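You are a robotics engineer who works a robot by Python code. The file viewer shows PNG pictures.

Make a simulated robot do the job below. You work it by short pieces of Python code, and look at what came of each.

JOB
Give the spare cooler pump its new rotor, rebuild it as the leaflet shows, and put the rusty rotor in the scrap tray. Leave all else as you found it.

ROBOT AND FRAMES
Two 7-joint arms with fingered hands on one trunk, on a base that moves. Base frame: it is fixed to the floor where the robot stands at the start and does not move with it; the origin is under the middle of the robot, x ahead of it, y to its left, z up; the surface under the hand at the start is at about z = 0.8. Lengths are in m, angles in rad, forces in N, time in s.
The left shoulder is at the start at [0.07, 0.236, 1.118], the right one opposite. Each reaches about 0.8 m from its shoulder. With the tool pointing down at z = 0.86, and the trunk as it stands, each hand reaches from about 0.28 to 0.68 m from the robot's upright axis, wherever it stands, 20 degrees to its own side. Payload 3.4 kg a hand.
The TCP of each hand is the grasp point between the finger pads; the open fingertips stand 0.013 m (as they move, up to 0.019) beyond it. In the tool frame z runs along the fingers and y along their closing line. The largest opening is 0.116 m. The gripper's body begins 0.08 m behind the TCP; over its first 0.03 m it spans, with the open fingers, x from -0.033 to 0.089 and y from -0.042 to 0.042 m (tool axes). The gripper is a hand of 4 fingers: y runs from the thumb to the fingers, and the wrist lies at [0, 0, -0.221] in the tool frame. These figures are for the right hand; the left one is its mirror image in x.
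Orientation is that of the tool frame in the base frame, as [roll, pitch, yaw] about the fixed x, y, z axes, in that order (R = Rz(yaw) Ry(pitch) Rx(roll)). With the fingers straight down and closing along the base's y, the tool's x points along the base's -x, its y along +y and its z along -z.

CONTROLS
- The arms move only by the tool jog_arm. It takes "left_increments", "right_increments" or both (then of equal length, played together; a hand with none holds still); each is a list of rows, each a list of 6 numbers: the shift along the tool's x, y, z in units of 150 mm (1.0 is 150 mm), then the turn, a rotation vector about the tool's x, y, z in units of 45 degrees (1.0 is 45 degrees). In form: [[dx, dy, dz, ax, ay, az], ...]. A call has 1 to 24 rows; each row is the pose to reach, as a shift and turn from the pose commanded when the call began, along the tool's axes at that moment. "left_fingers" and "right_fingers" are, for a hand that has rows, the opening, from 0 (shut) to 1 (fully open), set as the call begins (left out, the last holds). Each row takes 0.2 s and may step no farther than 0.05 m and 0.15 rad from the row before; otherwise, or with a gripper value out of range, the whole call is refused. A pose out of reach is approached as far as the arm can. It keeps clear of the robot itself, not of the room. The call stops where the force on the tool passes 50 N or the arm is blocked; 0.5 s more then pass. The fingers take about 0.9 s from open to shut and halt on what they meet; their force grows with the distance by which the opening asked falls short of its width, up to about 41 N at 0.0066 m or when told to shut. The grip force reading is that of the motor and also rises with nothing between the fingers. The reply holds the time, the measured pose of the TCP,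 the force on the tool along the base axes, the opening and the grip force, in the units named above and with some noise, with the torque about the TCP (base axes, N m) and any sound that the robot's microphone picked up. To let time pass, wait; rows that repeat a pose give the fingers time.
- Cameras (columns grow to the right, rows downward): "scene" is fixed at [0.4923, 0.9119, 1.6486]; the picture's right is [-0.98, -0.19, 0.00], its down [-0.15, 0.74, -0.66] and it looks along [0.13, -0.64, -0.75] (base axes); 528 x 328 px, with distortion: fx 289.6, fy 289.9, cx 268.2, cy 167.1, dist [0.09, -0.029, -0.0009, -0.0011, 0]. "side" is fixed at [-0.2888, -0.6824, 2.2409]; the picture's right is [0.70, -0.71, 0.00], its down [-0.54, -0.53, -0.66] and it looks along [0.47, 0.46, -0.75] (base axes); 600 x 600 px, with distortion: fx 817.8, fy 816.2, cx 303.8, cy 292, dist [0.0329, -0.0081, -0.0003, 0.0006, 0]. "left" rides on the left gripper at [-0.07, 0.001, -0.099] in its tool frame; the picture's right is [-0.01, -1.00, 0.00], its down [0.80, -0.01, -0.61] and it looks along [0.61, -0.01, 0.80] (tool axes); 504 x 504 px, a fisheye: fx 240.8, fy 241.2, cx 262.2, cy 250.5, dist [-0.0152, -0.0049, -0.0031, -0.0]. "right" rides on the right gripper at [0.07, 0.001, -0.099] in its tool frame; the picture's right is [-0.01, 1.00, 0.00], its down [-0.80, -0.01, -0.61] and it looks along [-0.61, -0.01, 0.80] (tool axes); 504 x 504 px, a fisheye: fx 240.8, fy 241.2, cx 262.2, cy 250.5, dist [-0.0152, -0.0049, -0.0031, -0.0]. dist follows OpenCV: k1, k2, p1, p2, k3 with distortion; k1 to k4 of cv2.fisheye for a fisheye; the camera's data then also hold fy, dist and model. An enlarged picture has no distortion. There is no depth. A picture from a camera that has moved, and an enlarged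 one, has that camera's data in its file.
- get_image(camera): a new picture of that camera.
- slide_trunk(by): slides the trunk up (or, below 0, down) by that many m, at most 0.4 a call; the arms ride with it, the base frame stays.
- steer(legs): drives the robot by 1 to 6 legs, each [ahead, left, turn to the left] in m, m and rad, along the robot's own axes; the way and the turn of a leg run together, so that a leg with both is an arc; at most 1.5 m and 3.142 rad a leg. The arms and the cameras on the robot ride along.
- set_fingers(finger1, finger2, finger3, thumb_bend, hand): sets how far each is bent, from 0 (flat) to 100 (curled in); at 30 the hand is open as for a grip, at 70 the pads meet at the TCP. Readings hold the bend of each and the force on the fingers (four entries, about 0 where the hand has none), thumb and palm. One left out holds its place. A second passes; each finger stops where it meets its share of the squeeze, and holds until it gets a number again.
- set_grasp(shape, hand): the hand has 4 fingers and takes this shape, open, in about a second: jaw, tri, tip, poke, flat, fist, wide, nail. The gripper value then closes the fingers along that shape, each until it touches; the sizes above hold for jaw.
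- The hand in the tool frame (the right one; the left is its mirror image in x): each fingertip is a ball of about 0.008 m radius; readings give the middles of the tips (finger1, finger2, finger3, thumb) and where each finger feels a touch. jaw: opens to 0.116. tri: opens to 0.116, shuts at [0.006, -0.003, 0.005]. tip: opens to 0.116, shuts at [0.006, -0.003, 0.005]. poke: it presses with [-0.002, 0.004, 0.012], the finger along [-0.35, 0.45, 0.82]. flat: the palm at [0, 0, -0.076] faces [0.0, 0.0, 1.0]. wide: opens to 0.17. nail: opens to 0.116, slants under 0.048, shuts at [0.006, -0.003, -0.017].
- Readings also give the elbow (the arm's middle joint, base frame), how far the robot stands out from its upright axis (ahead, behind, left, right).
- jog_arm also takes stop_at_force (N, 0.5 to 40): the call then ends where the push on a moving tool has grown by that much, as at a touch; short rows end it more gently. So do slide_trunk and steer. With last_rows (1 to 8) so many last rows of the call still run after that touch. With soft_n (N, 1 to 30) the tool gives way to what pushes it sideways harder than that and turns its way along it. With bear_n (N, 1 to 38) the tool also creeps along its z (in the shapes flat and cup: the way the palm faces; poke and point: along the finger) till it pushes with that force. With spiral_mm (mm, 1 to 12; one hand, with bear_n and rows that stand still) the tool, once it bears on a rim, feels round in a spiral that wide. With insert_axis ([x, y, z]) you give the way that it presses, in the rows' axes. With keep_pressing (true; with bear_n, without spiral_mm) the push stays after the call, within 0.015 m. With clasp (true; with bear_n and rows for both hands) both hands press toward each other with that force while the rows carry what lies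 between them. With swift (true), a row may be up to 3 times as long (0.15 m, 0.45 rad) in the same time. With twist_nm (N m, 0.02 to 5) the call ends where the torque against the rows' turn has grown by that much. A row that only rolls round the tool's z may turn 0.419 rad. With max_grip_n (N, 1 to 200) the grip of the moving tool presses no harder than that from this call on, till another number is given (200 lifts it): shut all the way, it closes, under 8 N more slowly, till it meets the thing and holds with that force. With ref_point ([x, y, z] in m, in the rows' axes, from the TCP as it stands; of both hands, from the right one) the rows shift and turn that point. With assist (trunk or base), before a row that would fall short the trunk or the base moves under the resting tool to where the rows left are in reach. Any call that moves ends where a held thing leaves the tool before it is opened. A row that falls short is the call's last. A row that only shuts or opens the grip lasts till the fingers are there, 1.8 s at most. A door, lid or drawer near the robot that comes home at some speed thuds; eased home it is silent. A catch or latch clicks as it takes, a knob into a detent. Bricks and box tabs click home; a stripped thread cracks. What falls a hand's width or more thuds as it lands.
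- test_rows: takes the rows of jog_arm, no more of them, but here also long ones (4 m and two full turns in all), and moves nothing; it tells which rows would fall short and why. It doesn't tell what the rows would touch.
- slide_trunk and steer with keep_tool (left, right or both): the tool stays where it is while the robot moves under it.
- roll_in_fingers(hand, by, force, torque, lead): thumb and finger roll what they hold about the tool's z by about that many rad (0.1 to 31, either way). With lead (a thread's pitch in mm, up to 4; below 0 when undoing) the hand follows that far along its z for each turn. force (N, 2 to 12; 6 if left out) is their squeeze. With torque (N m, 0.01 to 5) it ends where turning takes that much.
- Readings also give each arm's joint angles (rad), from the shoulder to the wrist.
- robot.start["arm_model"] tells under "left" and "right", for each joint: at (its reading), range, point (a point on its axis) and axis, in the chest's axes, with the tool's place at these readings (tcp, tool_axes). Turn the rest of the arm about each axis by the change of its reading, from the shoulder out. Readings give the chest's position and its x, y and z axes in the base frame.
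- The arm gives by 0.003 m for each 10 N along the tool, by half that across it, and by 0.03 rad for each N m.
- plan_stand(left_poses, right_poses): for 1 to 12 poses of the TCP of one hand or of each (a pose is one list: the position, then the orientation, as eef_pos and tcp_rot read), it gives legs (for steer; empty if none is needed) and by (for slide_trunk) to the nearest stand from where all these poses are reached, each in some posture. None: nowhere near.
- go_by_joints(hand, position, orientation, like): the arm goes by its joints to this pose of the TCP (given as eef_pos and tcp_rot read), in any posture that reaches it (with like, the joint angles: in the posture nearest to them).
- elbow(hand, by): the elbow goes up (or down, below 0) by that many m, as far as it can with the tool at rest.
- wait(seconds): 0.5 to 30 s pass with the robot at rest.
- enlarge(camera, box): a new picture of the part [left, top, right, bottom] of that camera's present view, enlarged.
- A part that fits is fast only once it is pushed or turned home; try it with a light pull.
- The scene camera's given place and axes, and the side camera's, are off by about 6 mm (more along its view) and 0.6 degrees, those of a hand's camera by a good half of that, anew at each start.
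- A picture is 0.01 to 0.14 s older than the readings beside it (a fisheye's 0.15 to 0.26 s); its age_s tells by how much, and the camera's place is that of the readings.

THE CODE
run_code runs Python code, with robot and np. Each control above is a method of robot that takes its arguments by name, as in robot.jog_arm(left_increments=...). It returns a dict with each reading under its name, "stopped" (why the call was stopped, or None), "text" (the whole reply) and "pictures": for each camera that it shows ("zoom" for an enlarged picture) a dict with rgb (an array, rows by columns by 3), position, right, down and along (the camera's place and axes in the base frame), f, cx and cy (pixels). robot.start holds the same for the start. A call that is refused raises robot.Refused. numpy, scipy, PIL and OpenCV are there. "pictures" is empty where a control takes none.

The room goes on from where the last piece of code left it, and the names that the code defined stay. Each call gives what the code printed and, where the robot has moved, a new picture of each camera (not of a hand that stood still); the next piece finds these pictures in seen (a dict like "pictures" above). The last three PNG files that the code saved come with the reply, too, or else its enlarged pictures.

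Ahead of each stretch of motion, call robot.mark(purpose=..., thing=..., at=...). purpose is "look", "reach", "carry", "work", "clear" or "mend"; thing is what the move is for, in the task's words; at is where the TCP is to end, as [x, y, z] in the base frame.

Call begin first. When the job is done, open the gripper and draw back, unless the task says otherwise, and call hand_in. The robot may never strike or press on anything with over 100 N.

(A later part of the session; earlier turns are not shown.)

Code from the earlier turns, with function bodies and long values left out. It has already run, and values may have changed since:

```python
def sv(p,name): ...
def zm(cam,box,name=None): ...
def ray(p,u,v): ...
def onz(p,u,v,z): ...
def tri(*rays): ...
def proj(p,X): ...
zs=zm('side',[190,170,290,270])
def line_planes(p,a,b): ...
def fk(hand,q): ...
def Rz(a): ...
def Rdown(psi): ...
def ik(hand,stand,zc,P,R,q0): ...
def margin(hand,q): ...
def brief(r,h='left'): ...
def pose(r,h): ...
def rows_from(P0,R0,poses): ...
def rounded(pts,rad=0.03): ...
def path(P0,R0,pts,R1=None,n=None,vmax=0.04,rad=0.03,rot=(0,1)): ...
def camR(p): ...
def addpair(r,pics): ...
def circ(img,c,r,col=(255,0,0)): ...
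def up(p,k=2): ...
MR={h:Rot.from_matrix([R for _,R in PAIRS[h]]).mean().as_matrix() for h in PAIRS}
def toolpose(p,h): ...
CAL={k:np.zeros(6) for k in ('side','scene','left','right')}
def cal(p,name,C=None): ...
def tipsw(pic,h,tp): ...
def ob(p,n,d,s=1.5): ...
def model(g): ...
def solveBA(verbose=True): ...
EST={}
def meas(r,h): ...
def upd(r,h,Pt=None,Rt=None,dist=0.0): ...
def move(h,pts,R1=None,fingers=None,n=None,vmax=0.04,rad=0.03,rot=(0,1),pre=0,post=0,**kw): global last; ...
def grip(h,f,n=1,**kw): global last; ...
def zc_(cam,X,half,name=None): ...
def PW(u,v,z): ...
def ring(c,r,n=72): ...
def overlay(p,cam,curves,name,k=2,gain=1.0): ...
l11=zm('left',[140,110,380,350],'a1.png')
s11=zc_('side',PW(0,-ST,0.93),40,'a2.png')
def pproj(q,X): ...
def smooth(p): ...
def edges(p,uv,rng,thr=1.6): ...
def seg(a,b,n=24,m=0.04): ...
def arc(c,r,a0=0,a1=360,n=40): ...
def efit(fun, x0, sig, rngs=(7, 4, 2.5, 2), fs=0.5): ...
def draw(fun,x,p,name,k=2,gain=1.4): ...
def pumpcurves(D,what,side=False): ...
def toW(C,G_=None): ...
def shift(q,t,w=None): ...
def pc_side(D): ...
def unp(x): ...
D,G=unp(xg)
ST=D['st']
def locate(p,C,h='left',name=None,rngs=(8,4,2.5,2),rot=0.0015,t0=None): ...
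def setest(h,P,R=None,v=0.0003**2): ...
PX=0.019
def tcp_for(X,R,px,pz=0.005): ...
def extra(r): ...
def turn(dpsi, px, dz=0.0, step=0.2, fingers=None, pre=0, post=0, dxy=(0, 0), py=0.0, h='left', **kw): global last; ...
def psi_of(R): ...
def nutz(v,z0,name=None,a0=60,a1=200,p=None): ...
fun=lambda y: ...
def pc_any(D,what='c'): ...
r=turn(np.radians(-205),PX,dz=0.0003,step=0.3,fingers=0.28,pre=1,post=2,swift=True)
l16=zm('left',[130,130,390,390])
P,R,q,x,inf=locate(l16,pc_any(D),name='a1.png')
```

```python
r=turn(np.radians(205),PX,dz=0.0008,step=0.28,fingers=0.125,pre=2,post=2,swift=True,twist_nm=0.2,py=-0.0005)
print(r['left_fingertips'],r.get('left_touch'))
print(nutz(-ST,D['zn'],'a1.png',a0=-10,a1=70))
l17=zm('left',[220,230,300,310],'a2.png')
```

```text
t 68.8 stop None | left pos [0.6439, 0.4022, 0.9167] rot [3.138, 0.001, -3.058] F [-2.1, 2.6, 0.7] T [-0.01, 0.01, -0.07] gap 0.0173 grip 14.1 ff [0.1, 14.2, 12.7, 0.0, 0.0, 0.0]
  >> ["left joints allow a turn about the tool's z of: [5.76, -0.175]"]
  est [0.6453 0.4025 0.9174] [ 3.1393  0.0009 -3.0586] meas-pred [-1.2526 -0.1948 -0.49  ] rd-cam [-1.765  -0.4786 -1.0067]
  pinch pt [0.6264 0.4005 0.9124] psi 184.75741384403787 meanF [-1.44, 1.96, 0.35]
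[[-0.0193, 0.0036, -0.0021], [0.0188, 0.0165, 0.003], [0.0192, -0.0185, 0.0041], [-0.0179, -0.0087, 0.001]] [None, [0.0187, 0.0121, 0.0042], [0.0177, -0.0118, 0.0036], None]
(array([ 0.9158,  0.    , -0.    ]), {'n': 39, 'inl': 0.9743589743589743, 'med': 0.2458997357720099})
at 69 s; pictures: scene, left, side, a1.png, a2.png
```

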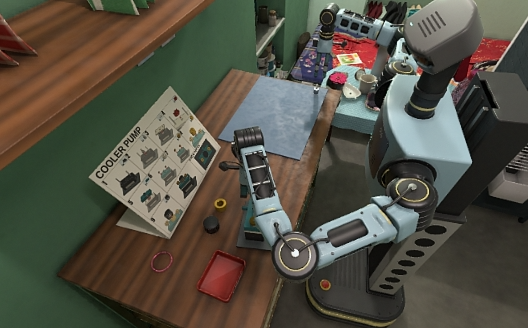

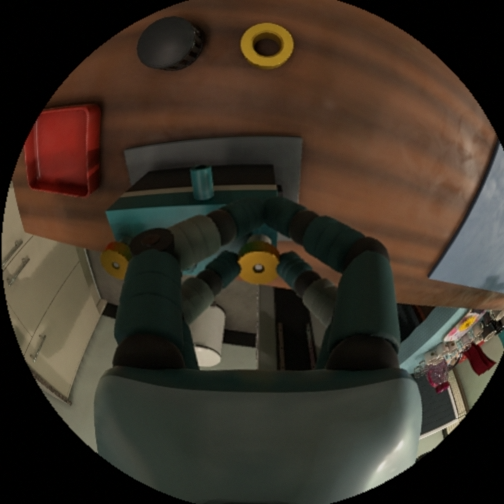

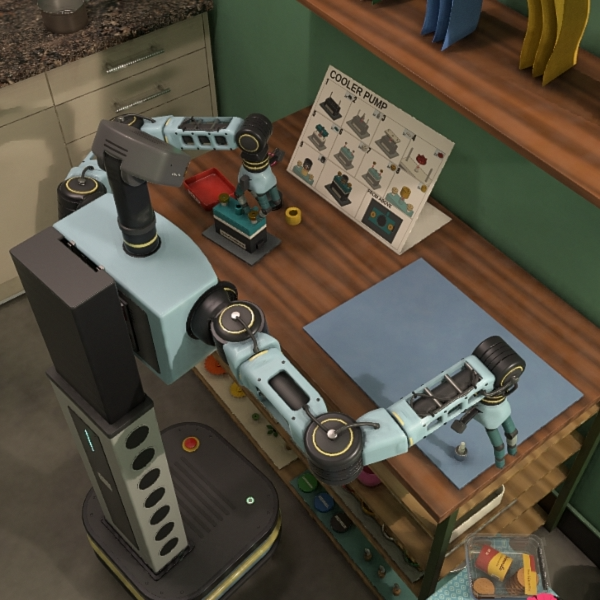

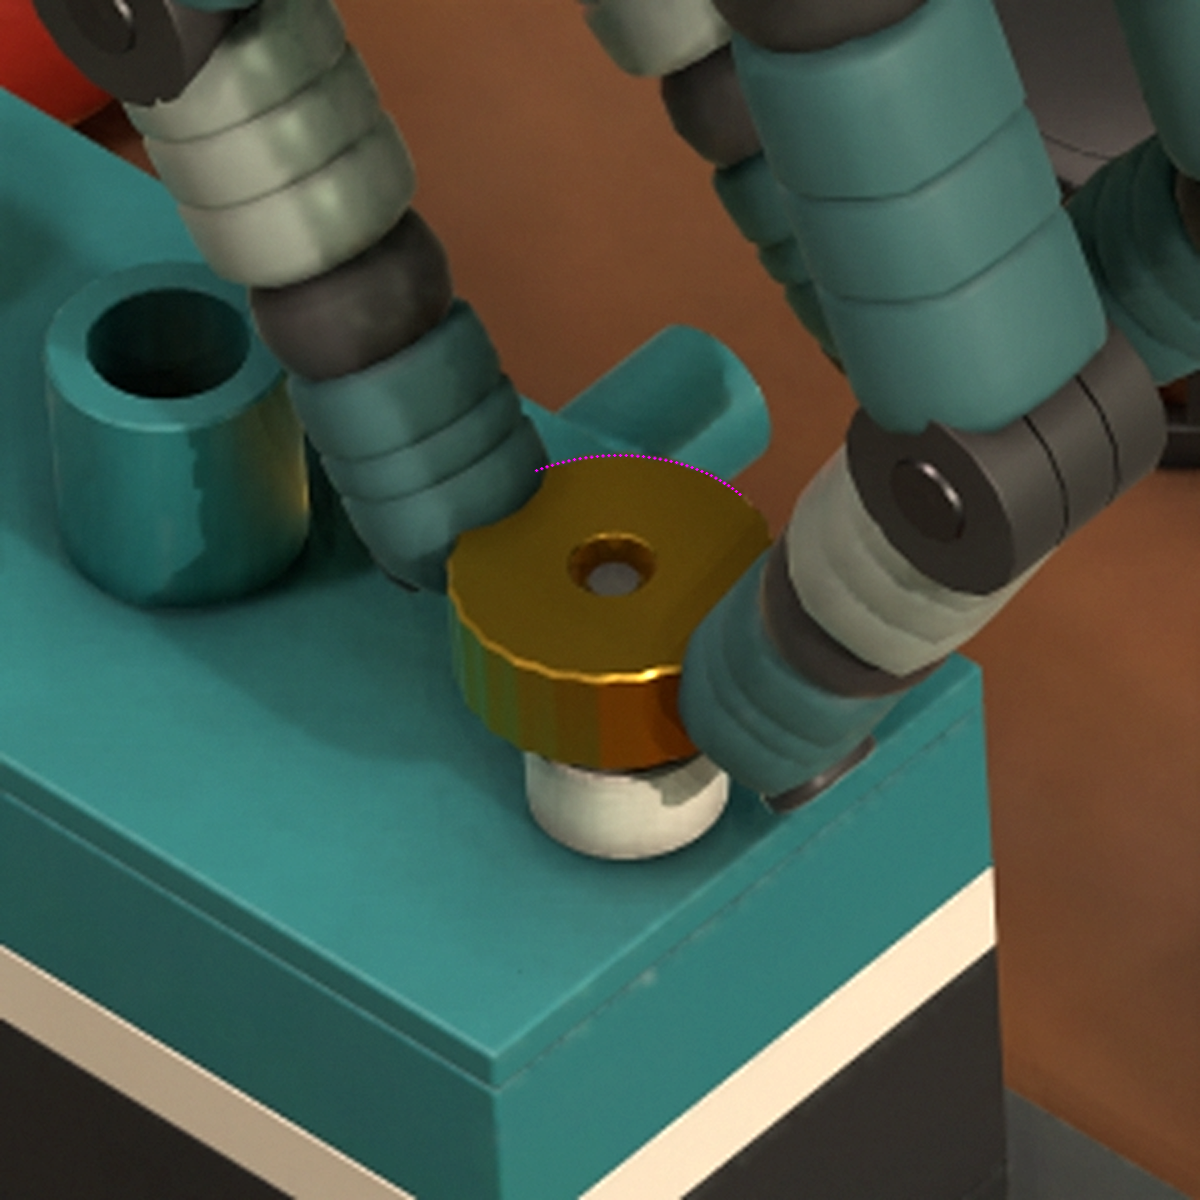

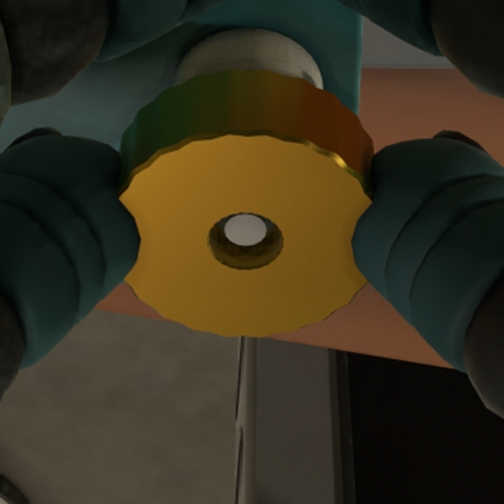

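```python
r=robot.set_fingers(finger1=0,thumb_bend=0,finger2=58,finger3=58,hand='left');last=r;brief(r);extra(r)
print(r['left_fingertips'],r['left_bend'])
l18=zm('left',[130,130,390,390],'a1.png'); s18=zc_('side',PW(0,-ST,0.93),60,'a2.png')
P,R,q,x,inf=locate(l18,pc_any(D));print(P,'nut in tool',R.T@(PW(0,-ST,0.9115)-P),x*1000,inf)
```

```text
t 70.1 stop None | left pos [0.6443, 0.4019, 0.9171] rot [3.137, 0.003, -3.057] F [-0.7, -0.2, 0.8] T [0.03, -0.01, -0.01] gap 0.0805 grip 0.0 ff [0.0, 0.1, 0.0, 0.0, 0.0, 0.1]
[[-0.0195, 0.0297, 0.0068], [0.0195, 0.027, 0.005], [0.0199, -0.027, 0.0039], [-0.0186, -0.0652, 0.0017]] [54.0, 57.0, 57.0, 35.0]
[0.6446 0.403  0.9169] nut in tool [ 0.0191 -0.0001  0.0054] [-1.3042  0.6439 -1.192   0.6353  1.0753  0.0639] {'n': 180, 'inl': 0.8166666666666667, 'med': 0.3871215587722948}
at 70 s; pictures: scene, left, side, a1.png, a2.png
```

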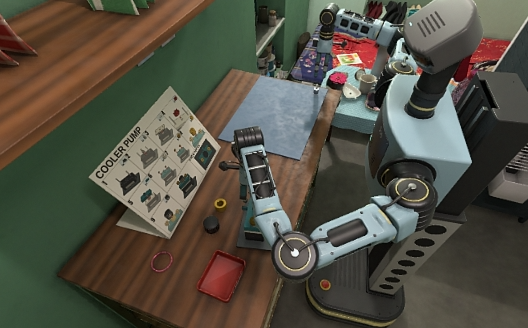

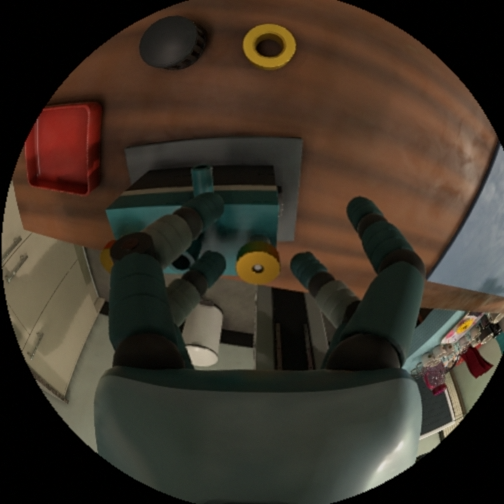

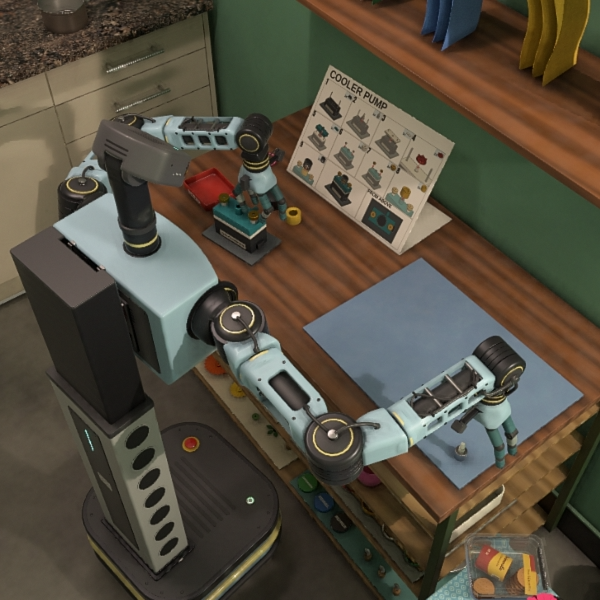

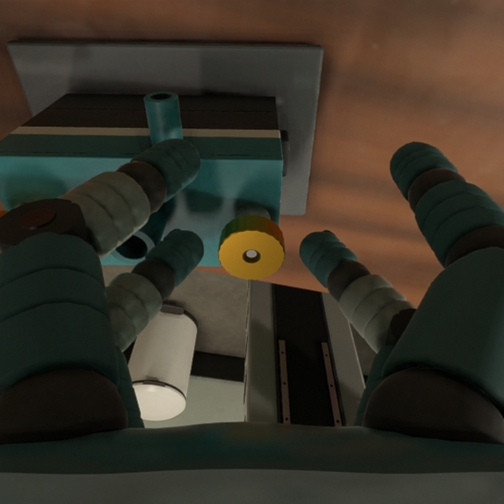

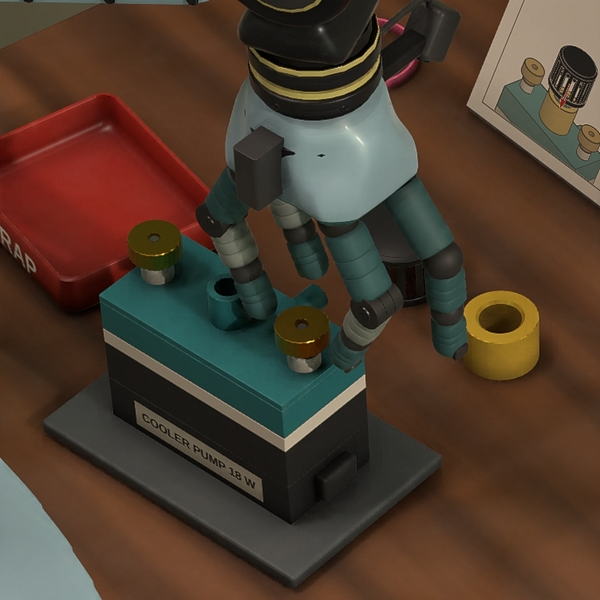

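```python
r=robot.wait(seconds=1.0);last=r;brief(r);extra(r)
print(r['left_fingertips'],r['left_bend'])
s18=zc_('side',PW(0,-ST,0.93),60,'a2.png')
```

```text
t 71.1 stop None | left pos [0.6442, 0.4019, 0.9171] rot [3.137, 0.003, -3.057] F [-0.5, 0.1, -0.1] T [-0.01, -0.02, 0.0] gap 0.1317 grip 0.0 ff [0.0, 0.1, 0.1, 0.0, 0.1, 0.0]
[[-0.0186, 0.0557, 0.0037], [0.0195, 0.027, 0.005], [0.0199, -0.027, 0.0039], [-0.0174, -0.0901, -0.0104]] [37.0, 57.0, 57.0, 1.0]
at 71 s; pictures: scene, left, side, a2.png
```

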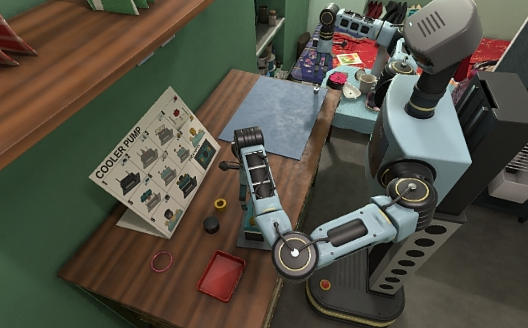

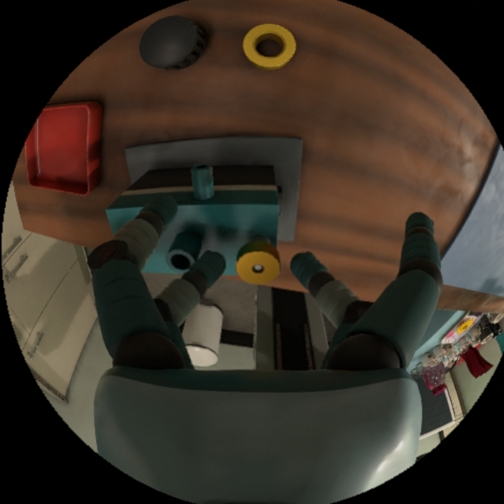

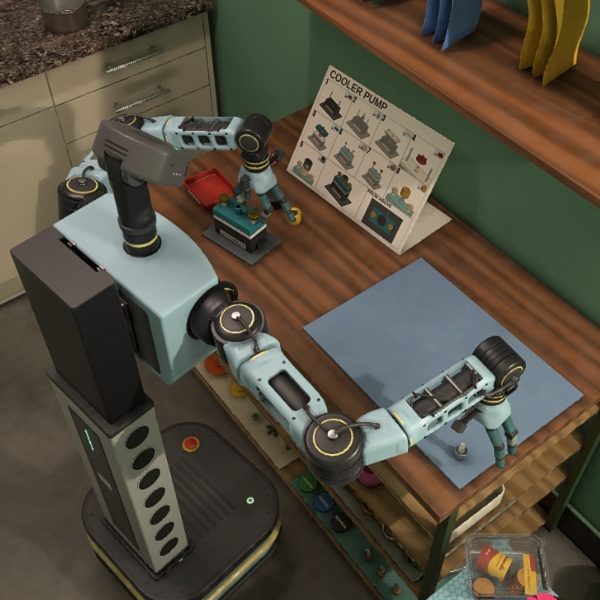

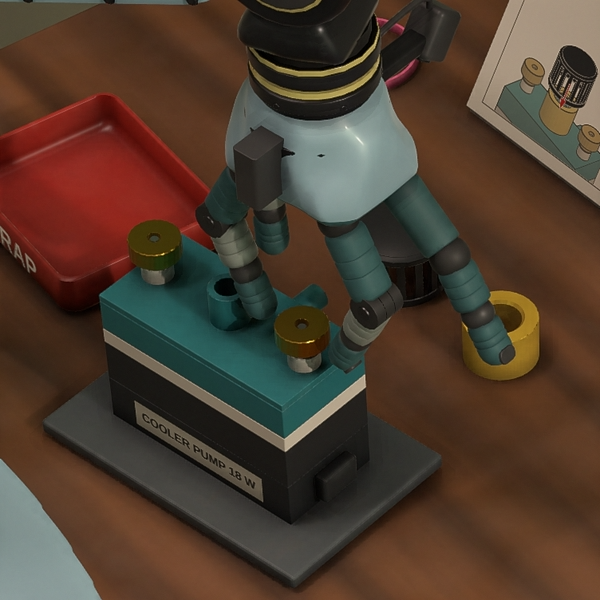

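```python
r=turn(np.radians(-330),PX,dz=0.0,step=0.3,post=2,swift=True,stop_at_force=None) if False else turn(np.radians(-330),PX,dz=0.0,step=0.3,post=2,swift=True)
print(r['left_fingertips'],r['left_bend'])
l18=zm('left',[130,130,390,390]); s18=zc_('side',PW(0,-ST,0.93),60,'a2.png')
P,R,q,x,inf=locate(l18,pc_any(D),name='a1.png');print(P,'nut in tool',R.T@(PW(0,-ST,0.9115)-P),x*1000,inf)
```

```text
t 76.1 stop None | left pos [0.6424, 0.4113, 0.917] rot [3.136, 0.005, -2.535] F [0.6, -0.4, 0.5] T [0.02, 0.02, 0.02] gap 0.1717 grip 0.0 ff [0.0, 0.1, 0.0, 0.0, 0.0, 0.0]
  >> ["left joints allow a turn about the tool's z of: [0.0, -5.934]"]
  est [0.642  0.412  0.9173] [ 3.1386  0.0027 -2.5349] meas-pred [-0.0815  0.3495 -0.2884] rd-cam [ 0.9618 -1.6586 -0.2936]
  pinch pt [0.6263 0.4012 0.9122] psi 214.75899790734186 meanF [-0.12, -0.14, 0.09]
[[-0.0191, 0.0942, -0.0133], [0.0195, 0.027, 0.005], [0.0199, -0.027, 0.0039], [-0.018, -0.0924, -0.0114]] [0.0, 57.0, 57.0, 5.0]
[0.6414 0.4128 0.917 ] nut in tool [ 0.0196 -0.0005  0.0055] [-0.0416 -0.169  -0.2672  0.0626  0.3064  0.0899] {'n': 146, 'inl': 0.773972602739726, 'med': 0.2596223863908688}
at 76 s; pictures: scene, left, side, a2.png, a1.png
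```

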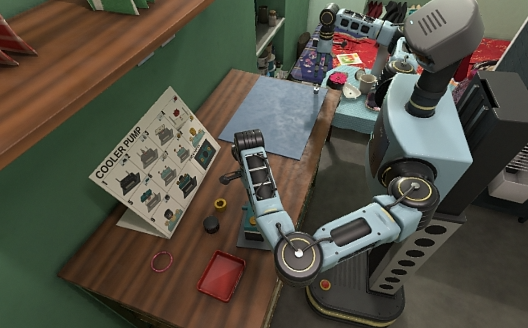

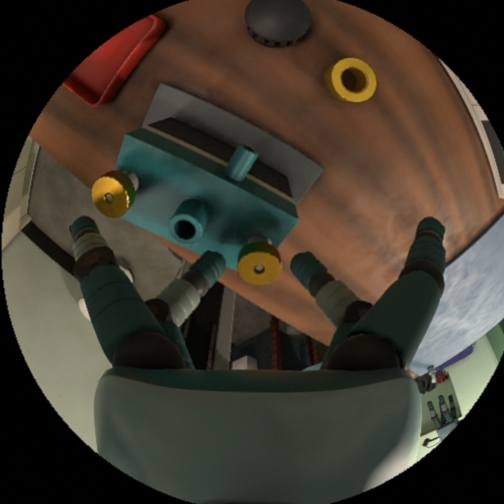

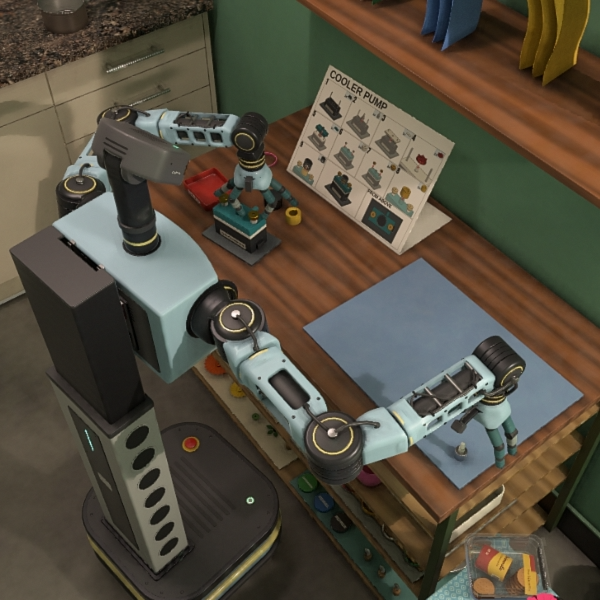

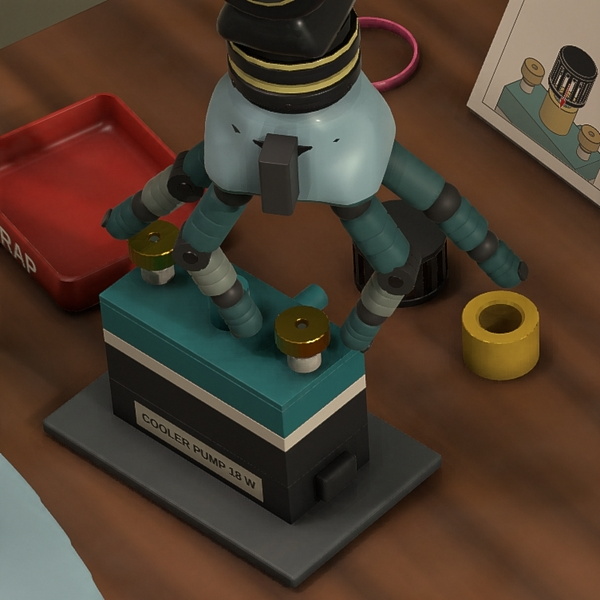

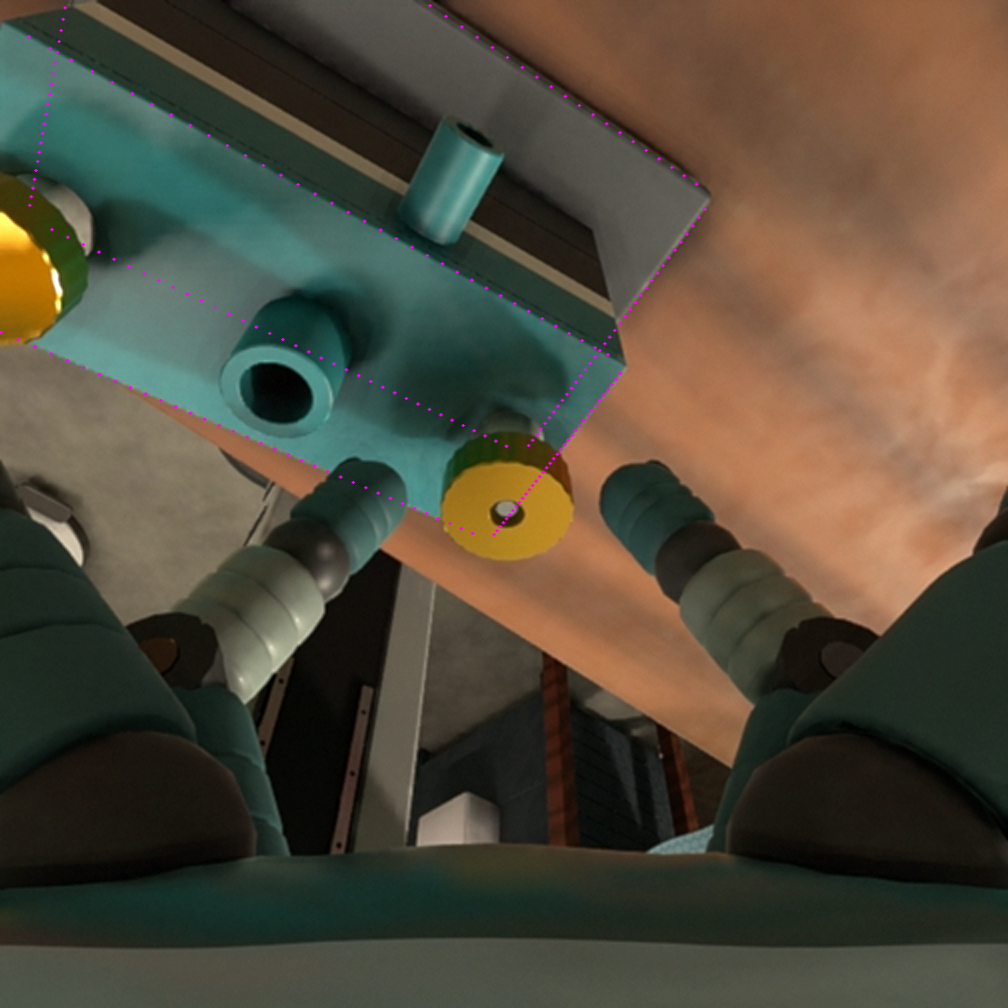

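```python
def fing(h='left',**k):
    global last
    r=robot.set_fingers(hand=h,**k);last=r
    print('  fing t',r['time'],'bend',r[h+'_bend'],'ff',r[h+'_finger forces'],'F',r[h+'_ft_force'],'tips',r[h+'_fingertips'],'touch',r.get(h+'_touch'),r['stopped']);extra(r);return r
r=fing(finger2=68,finger3=68)
if min(r['left_finger forces'][1:3])>3:
    r=turn(np.radians(330),PX,dz=0.0009,step=0.3,post=1,swift=True,twist_nm=0.25)
    print(r['left_fingertips'],r.get('left_touch'))
    print(nutz(-ST,D['zn']+0.0012,'a1.png',a0=-10,a1=70))
    l17=zm('left',[220,230,300,310],'a2.png')
```

```text
fing t 77.3 bend [0.0, 62.0, 62.0, 5.0] ff [0.0, 2.9, 2.8, 0.0, 0.0, 0.0] F [0.5, -0.3, 0.4] tips [[-0.0191, 0.0942, -0.0133], [0.0187, 0.0188, 0.0057], [0.0193, -0.0189, 0.0062], [-0.018, -0.0924, -0.0114]] touch [None, [0.0168, 0.0118, 0.0062], [0.0208, -0.0129, 0.0072], None] None
at 77 s; pictures: scene, side
```

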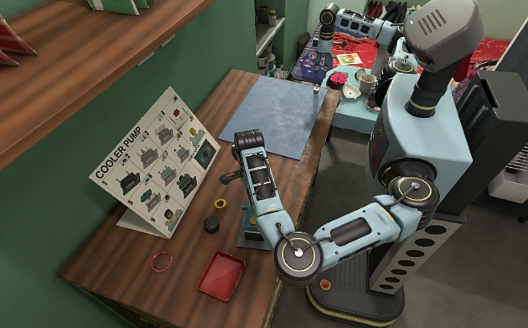

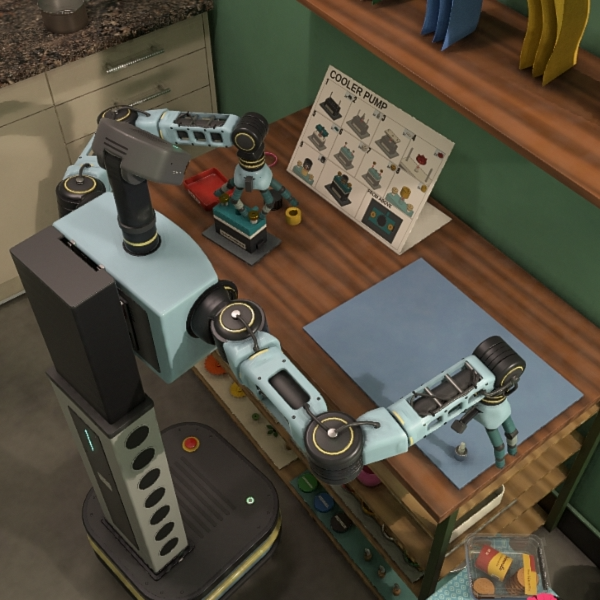

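```python
r=turn(np.radians(330),PX,dz=0.0009,step=0.3,post=1,swift=True,twist_nm=0.25)
print(r['left_fingertips'],r.get('left_touch'))
print(nutz(-ST,D['zn']+0.0012,'a1.png',a0=-10,a1=70))
l17=zm('left',[220,230,300,310],'a2.png')
```

```text
t 82.1 stop None | left pos [0.6443, 0.4018, 0.9187] rot [3.137, 0.004, -3.062] F [-1.3, 0.1, 0.1] T [-0.03, -0.02, -0.06] gap 0.1718 grip 3.2 ff [0.0, 3.5, 2.9, 0.1, 0.0, 0.0]
  >> ["left joints allow a turn about the tool's z of: [5.76, -0.175]"]
  est [0.6449 0.4025 0.9184] [ 3.1374  0.0021 -3.0598] meas-pred [-0.589  -0.3138  0.4206] rd-cam [-0.7795 -1.2103  0.2863]
  pinch pt [0.626  0.401  0.9133] psi 184.68895371634153 meanF None
[[-0.0191, 0.0942, -0.0133], [0.019, 0.0173, 0.0051], [0.0192, -0.0193, 0.0067], [-0.018, -0.0924, -0.0114]] [None, [0.019, 0.0121, 0.006], [0.0176, -0.0121, 0.0064], None]
(array([ 0.9166,  0.    , -0.    ]), {'n': 40, 'inl': 0.95, 'med': 0.23689206538092047})
at 82 s; pictures: scene, left, side, a1.png, a2.png
```

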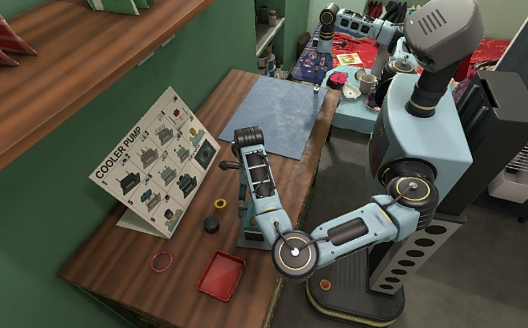

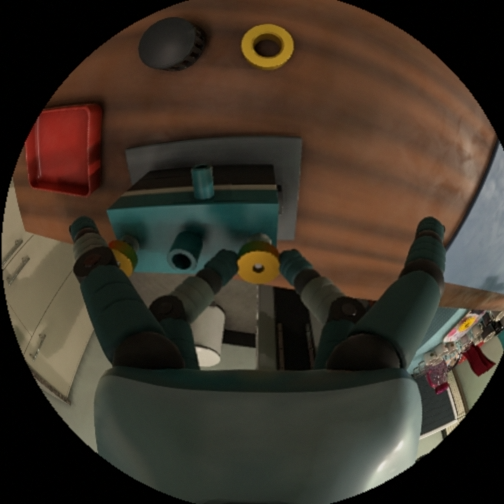

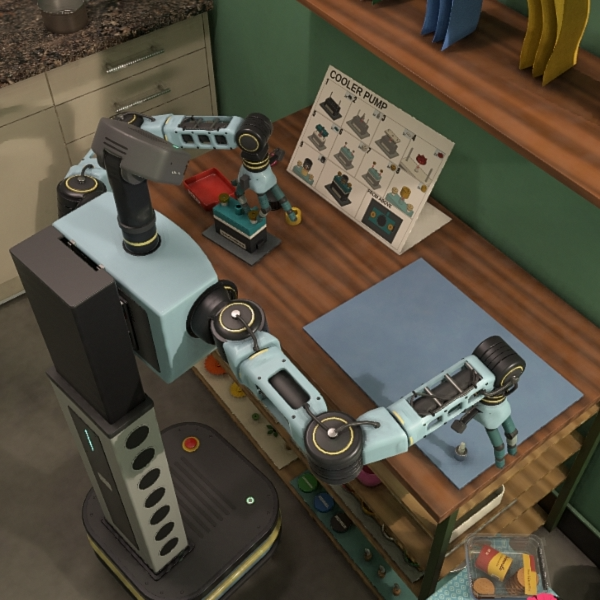

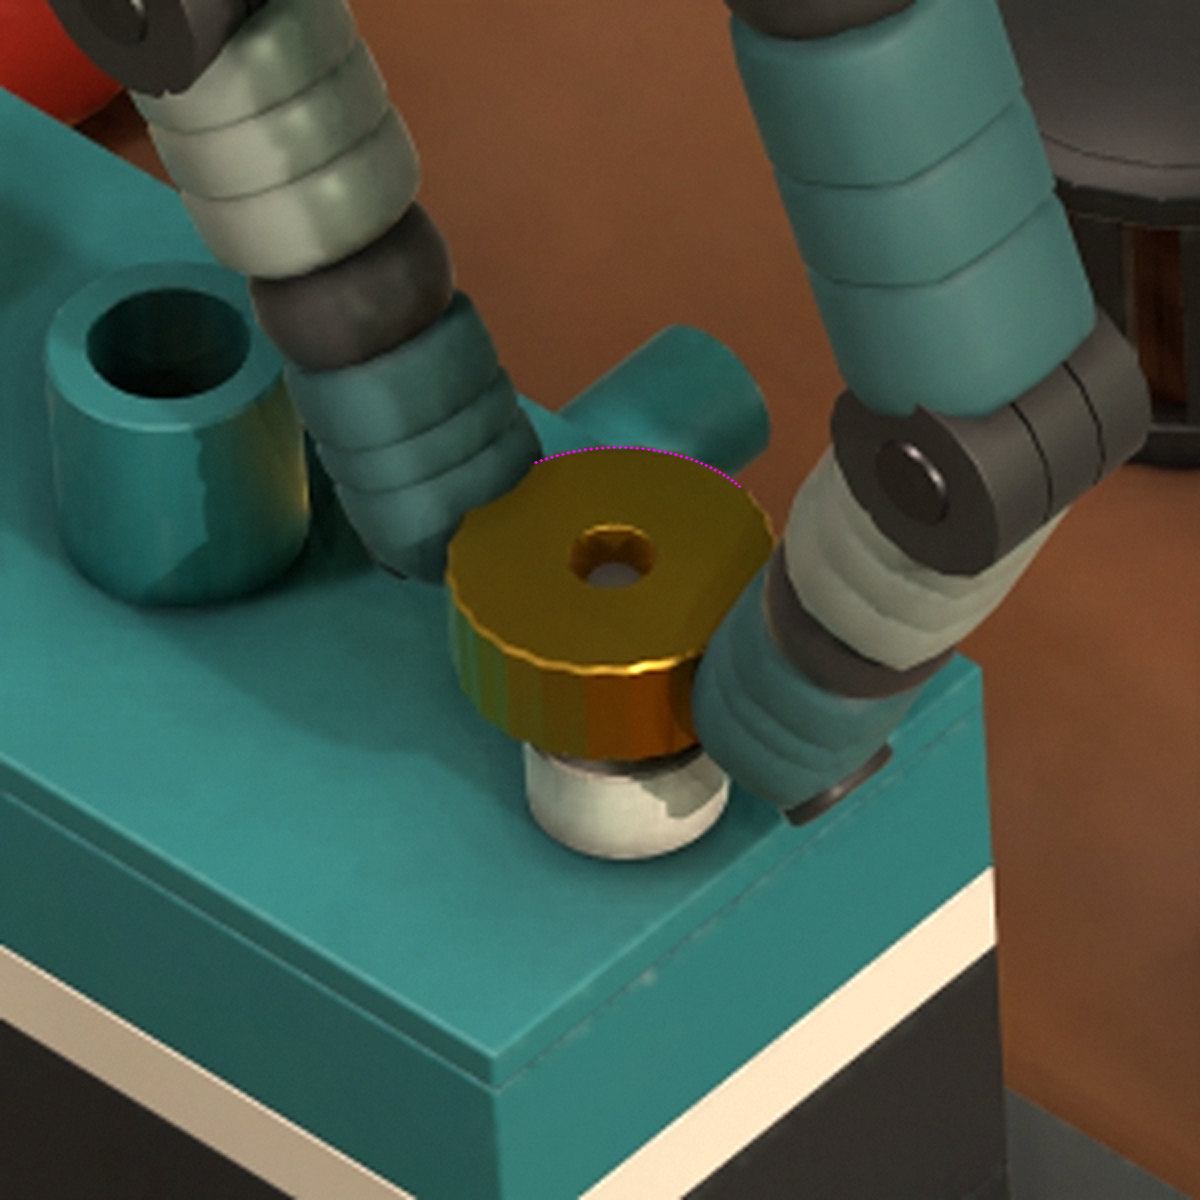

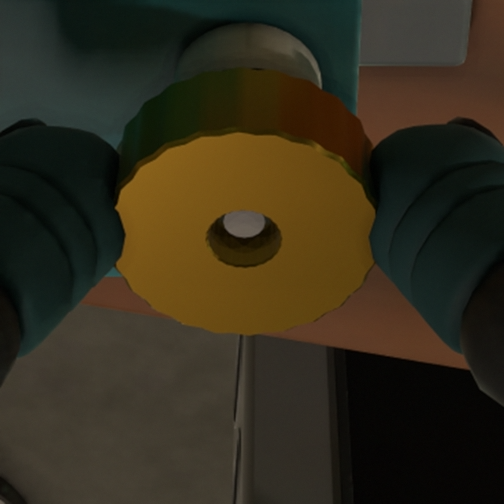

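```python
import io,contextlib
def quiet(f,*a,**k):
    b=io.StringIO()
    with contextlib.redirect_stdout(b): r=f(*a,**k)
    t=b.getvalue()
    if r['stopped'] or 'heard' in t: print(t)
    return r
def look_pinch(v,px,zpin):
    p=zm('left',[130,130,390,390]);P,R,q,x,inf=locate(p,pc_any(D))
    e=PW(0,v,zpin)-(P+R@np.array([px,0,0.005]))
    return e,inf,P,R
def unscrew(v,px,keys,zn,n,ang=330):
    for i in range(n):
        e,inf,P,R=look_pinch(v,px,zn-0.0047)
        good=inf['inl']>0.6 and np.abs(e).max()<0.003
        c=0.6*e if good else np.zeros(3); c[np.abs(c)<0.0002]=0
        r=quiet(fing,**{k:59 for k in keys})
        r=quiet(turn,np.radians(-ang),px,dz=c[2],dxy=c[:2],step=0.36,swift=True)
        if r['stopped']:break
        r=quiet(fing,**{k:69 for k in keys}); ff=r['left_finger forces']
        r=quiet(turn,np.radians(ang),px,dz=0.00085,step=0.33,post=2,swift=True,twist_nm=0.25)
        z,i2=nutz(v,zn+0.0008,a0=-10,a1=70); 
        print(i,'t',r['time'],'e',(e*1000).round(1),round(inf['inl'],2),'ff',ff[:4],r['left_finger forces'][:4],'F',r.get('left_mean force'),'nut z',round(z[0],4),round(i2['inl'],2))
        dz=z[0]-zn; zn=z[0]
        if r['stopped'] or dz<0.0003 or dz>0.0016:break
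    return zn
zn=unscrew(-ST,PX,('finger2','finger3'),0.9166,4)
s19=zc_('side',PW(0,-ST,0.91),20,'a1.png');l19=zm('left',[220,230,300,310],'a2.png')
```

```text
0 t 93.1 e [-0.7 -0.2 -1.8] 0.75 ff [0.0, 3.2, 2.8, 0.0] [0.0, 2.7, 3.2, 0.0] F [-0.24, 0.22, 0.04] nut z 0.9175 0.93
1 t 103.6 e [-0.5 -0.2 -0.4] 0.81 ff [0.1, 2.5, 2.9, 0.0] [0.0, 2.8, 3.0, 0.0] F [0.64, -0.26, 0.07] nut z 0.9178 0.93
at 104 s; pictures: scene, side, a1.png, a2.png
```

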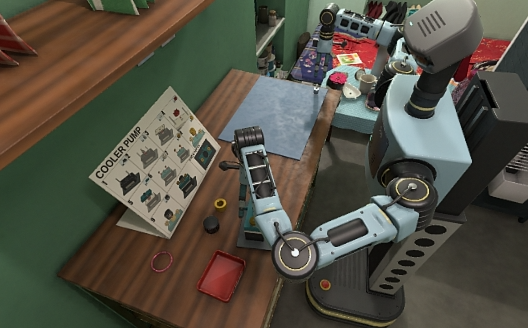

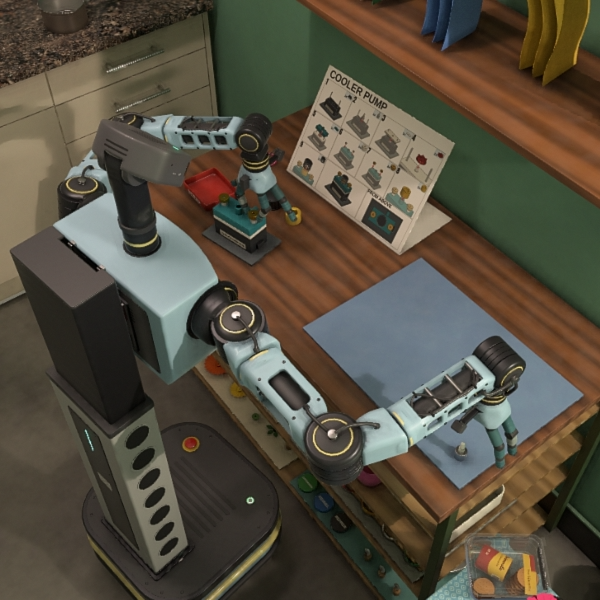

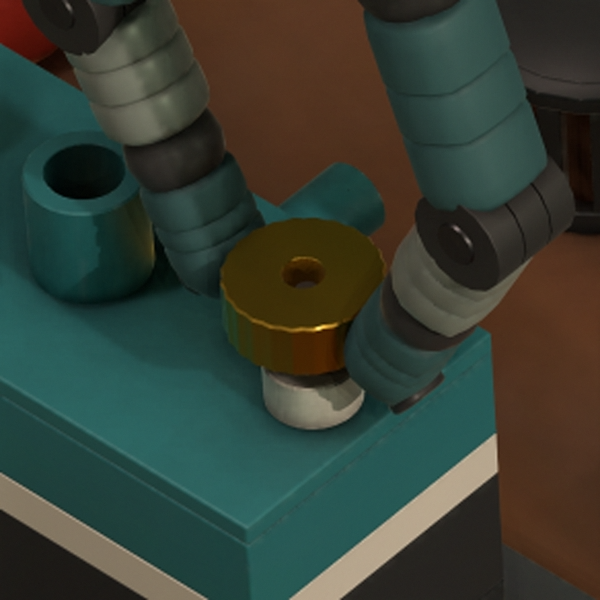

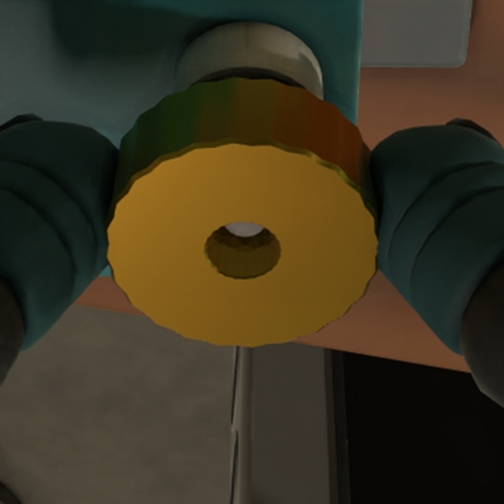

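```python
p0=EST['left']['P'].copy()
r=move('left',[p0+[0,0,0.018]],n=8,post=1,stop_at_force=2.5)
print(r['left_fingertips'],r.get('left_touch'))
s20=zc_('side',PW(0,-ST,0.915),20,'a1.png');l20=zm('left',[200,200,320,320],'a2.png')
```

```text
t 105.6 stop None | left pos [0.6443, 0.4018, 0.9362] rot [3.136, 0.002, -3.059] F [-0.7, 0.3, -0.6] T [-0.01, 0.01, 0.03] gap 0.1718 grip 2.7 ff [0.0, 2.8, 2.8, 0.0, 0.1, 0.0]
  est [0.6443 0.402  0.9368] [ 3.1376  0.0023 -3.0576] meas-pred [-0.3424 -0.4003  0.1871] rd-cam [ 0.4185  0.0724 -1.3441]
[[-0.0192, 0.095, -0.0125], [0.0183, 0.0185, 0.0077], [0.0192, -0.018, 0.0069], [-0.018, -0.0924, -0.0114]] [None, [0.0192, 0.0121, 0.0066], [0.0183, -0.0119, 0.0066], None]
at 106 s; pictures: scene, left, side, a1.png, a2.png
```

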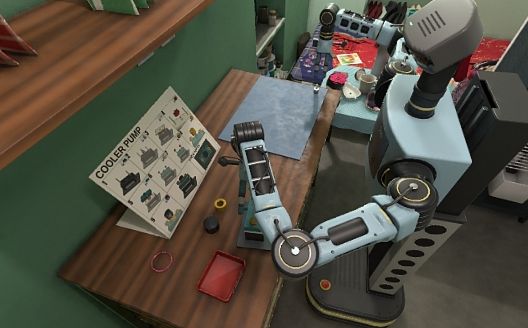

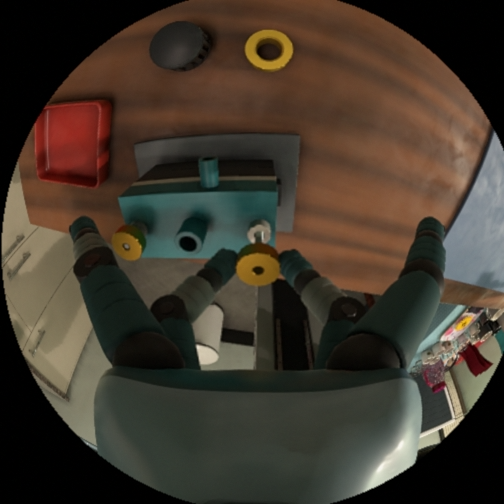

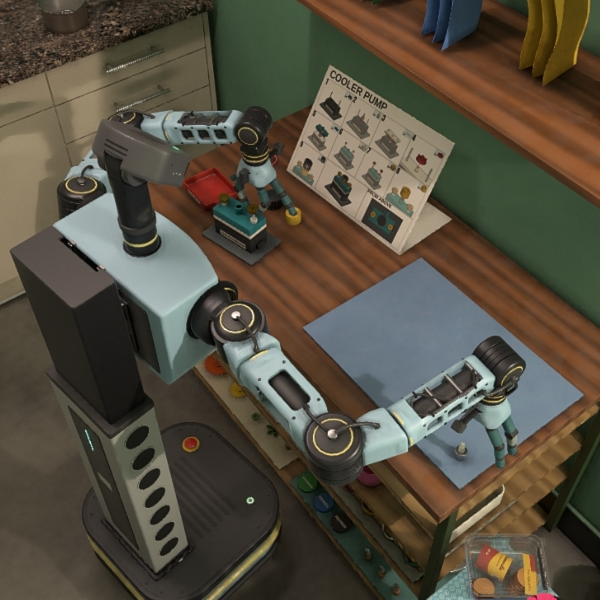

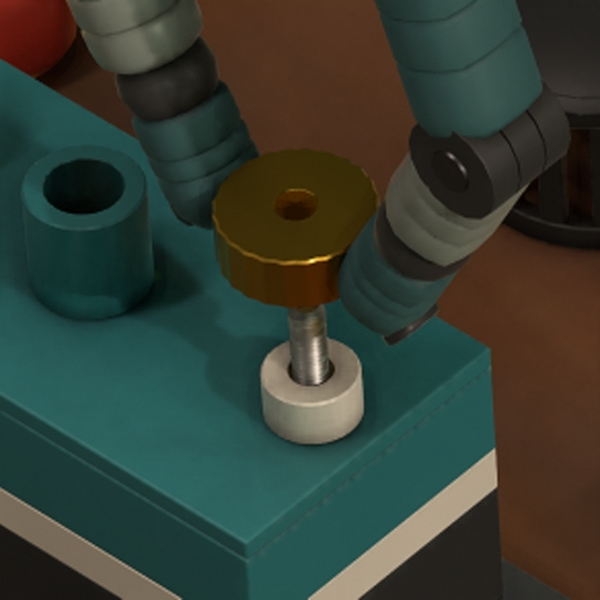

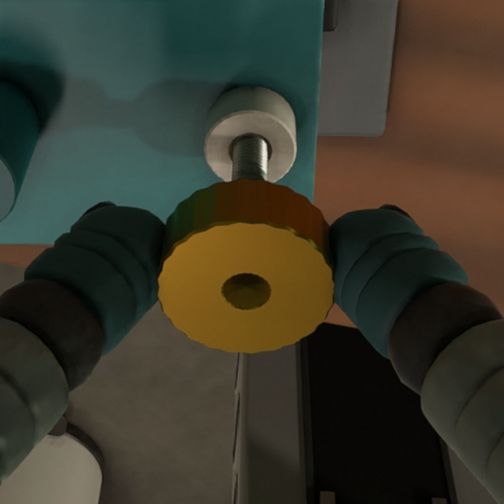

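```python
ZT=0.7995
# keep a record of the nut in the hand for later
P,R,q,x,inf=locate(zm('left',[130,130,390,390]),pc_any(D));print(P,inf,x*1000)
def fitcirc(p,q,c0,specs,name=None,sig=(0.003,0.003,0.003),rngs=(10,5,3,2)):
    # specs: list of (dz,r,a0,a1) ; angles in the world, measured from the camera's viewing azimuth
    az=np.degrees(np.arctan2(q['along'][1],q['along'][0]))
    fun=lambda y:[(p,pproj(q,arc(y+np.array([0,0,dz]),r,az+a0,az+a1,max(8,int(abs(a1-a0)/5))))) for dz,r,a0,a1 in specs]
    y,inf=efit(fun,c0,sig,rngs=rngs)
    if name:draw(fun,y,p,name)
    return y,inf
q20=shift(cal(l20,'left'),x[:3],x[3:])
y,inf=fitcirc(l20,q20,PW(0,-ST,0.9358),[(0,D['rn'],-75,75)],'a1.png',sig=(0.003,0.003,0.0003));print('nut top',y,y-PW(0,-ST,0),'tool',R.T@(y-P),inf)
y,inf=fitcirc(l20,q20,PW(0,-ST,0.901),[(0,0.008,-130,-40),(0,0.008,40,130),(0,0.008,130,230)],'a2.png',sig=(0.0003,0.0003,0.003));print('spacer top',y,y-PW(0,-ST,0),inf)
```

```text
[0.6444 0.4034 0.9361] {'n': 224, 'inl': 0.8482142857142857, 'med': 0.2564994445218225} [ 0.6414  1.6095 -1.4533  1.0287  0.8395  0.4697]
nut top [0.6245 0.4012 0.9359] [-0.0011 -0.      0.9359] tool [ 0.02   -0.0005  0.0002] {'n': 30, 'inl': 0.9333333333333333, 'med': 0.37576150196100666}
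spacer top [0.6255 0.4011 0.9008] [-0.0001 -0.0001  0.9008] {'n': 52, 'inl': 0.9807692307692307, 'med': 0.17173460760538628}
at 106 s; pictures: a1.png, a2.png
```

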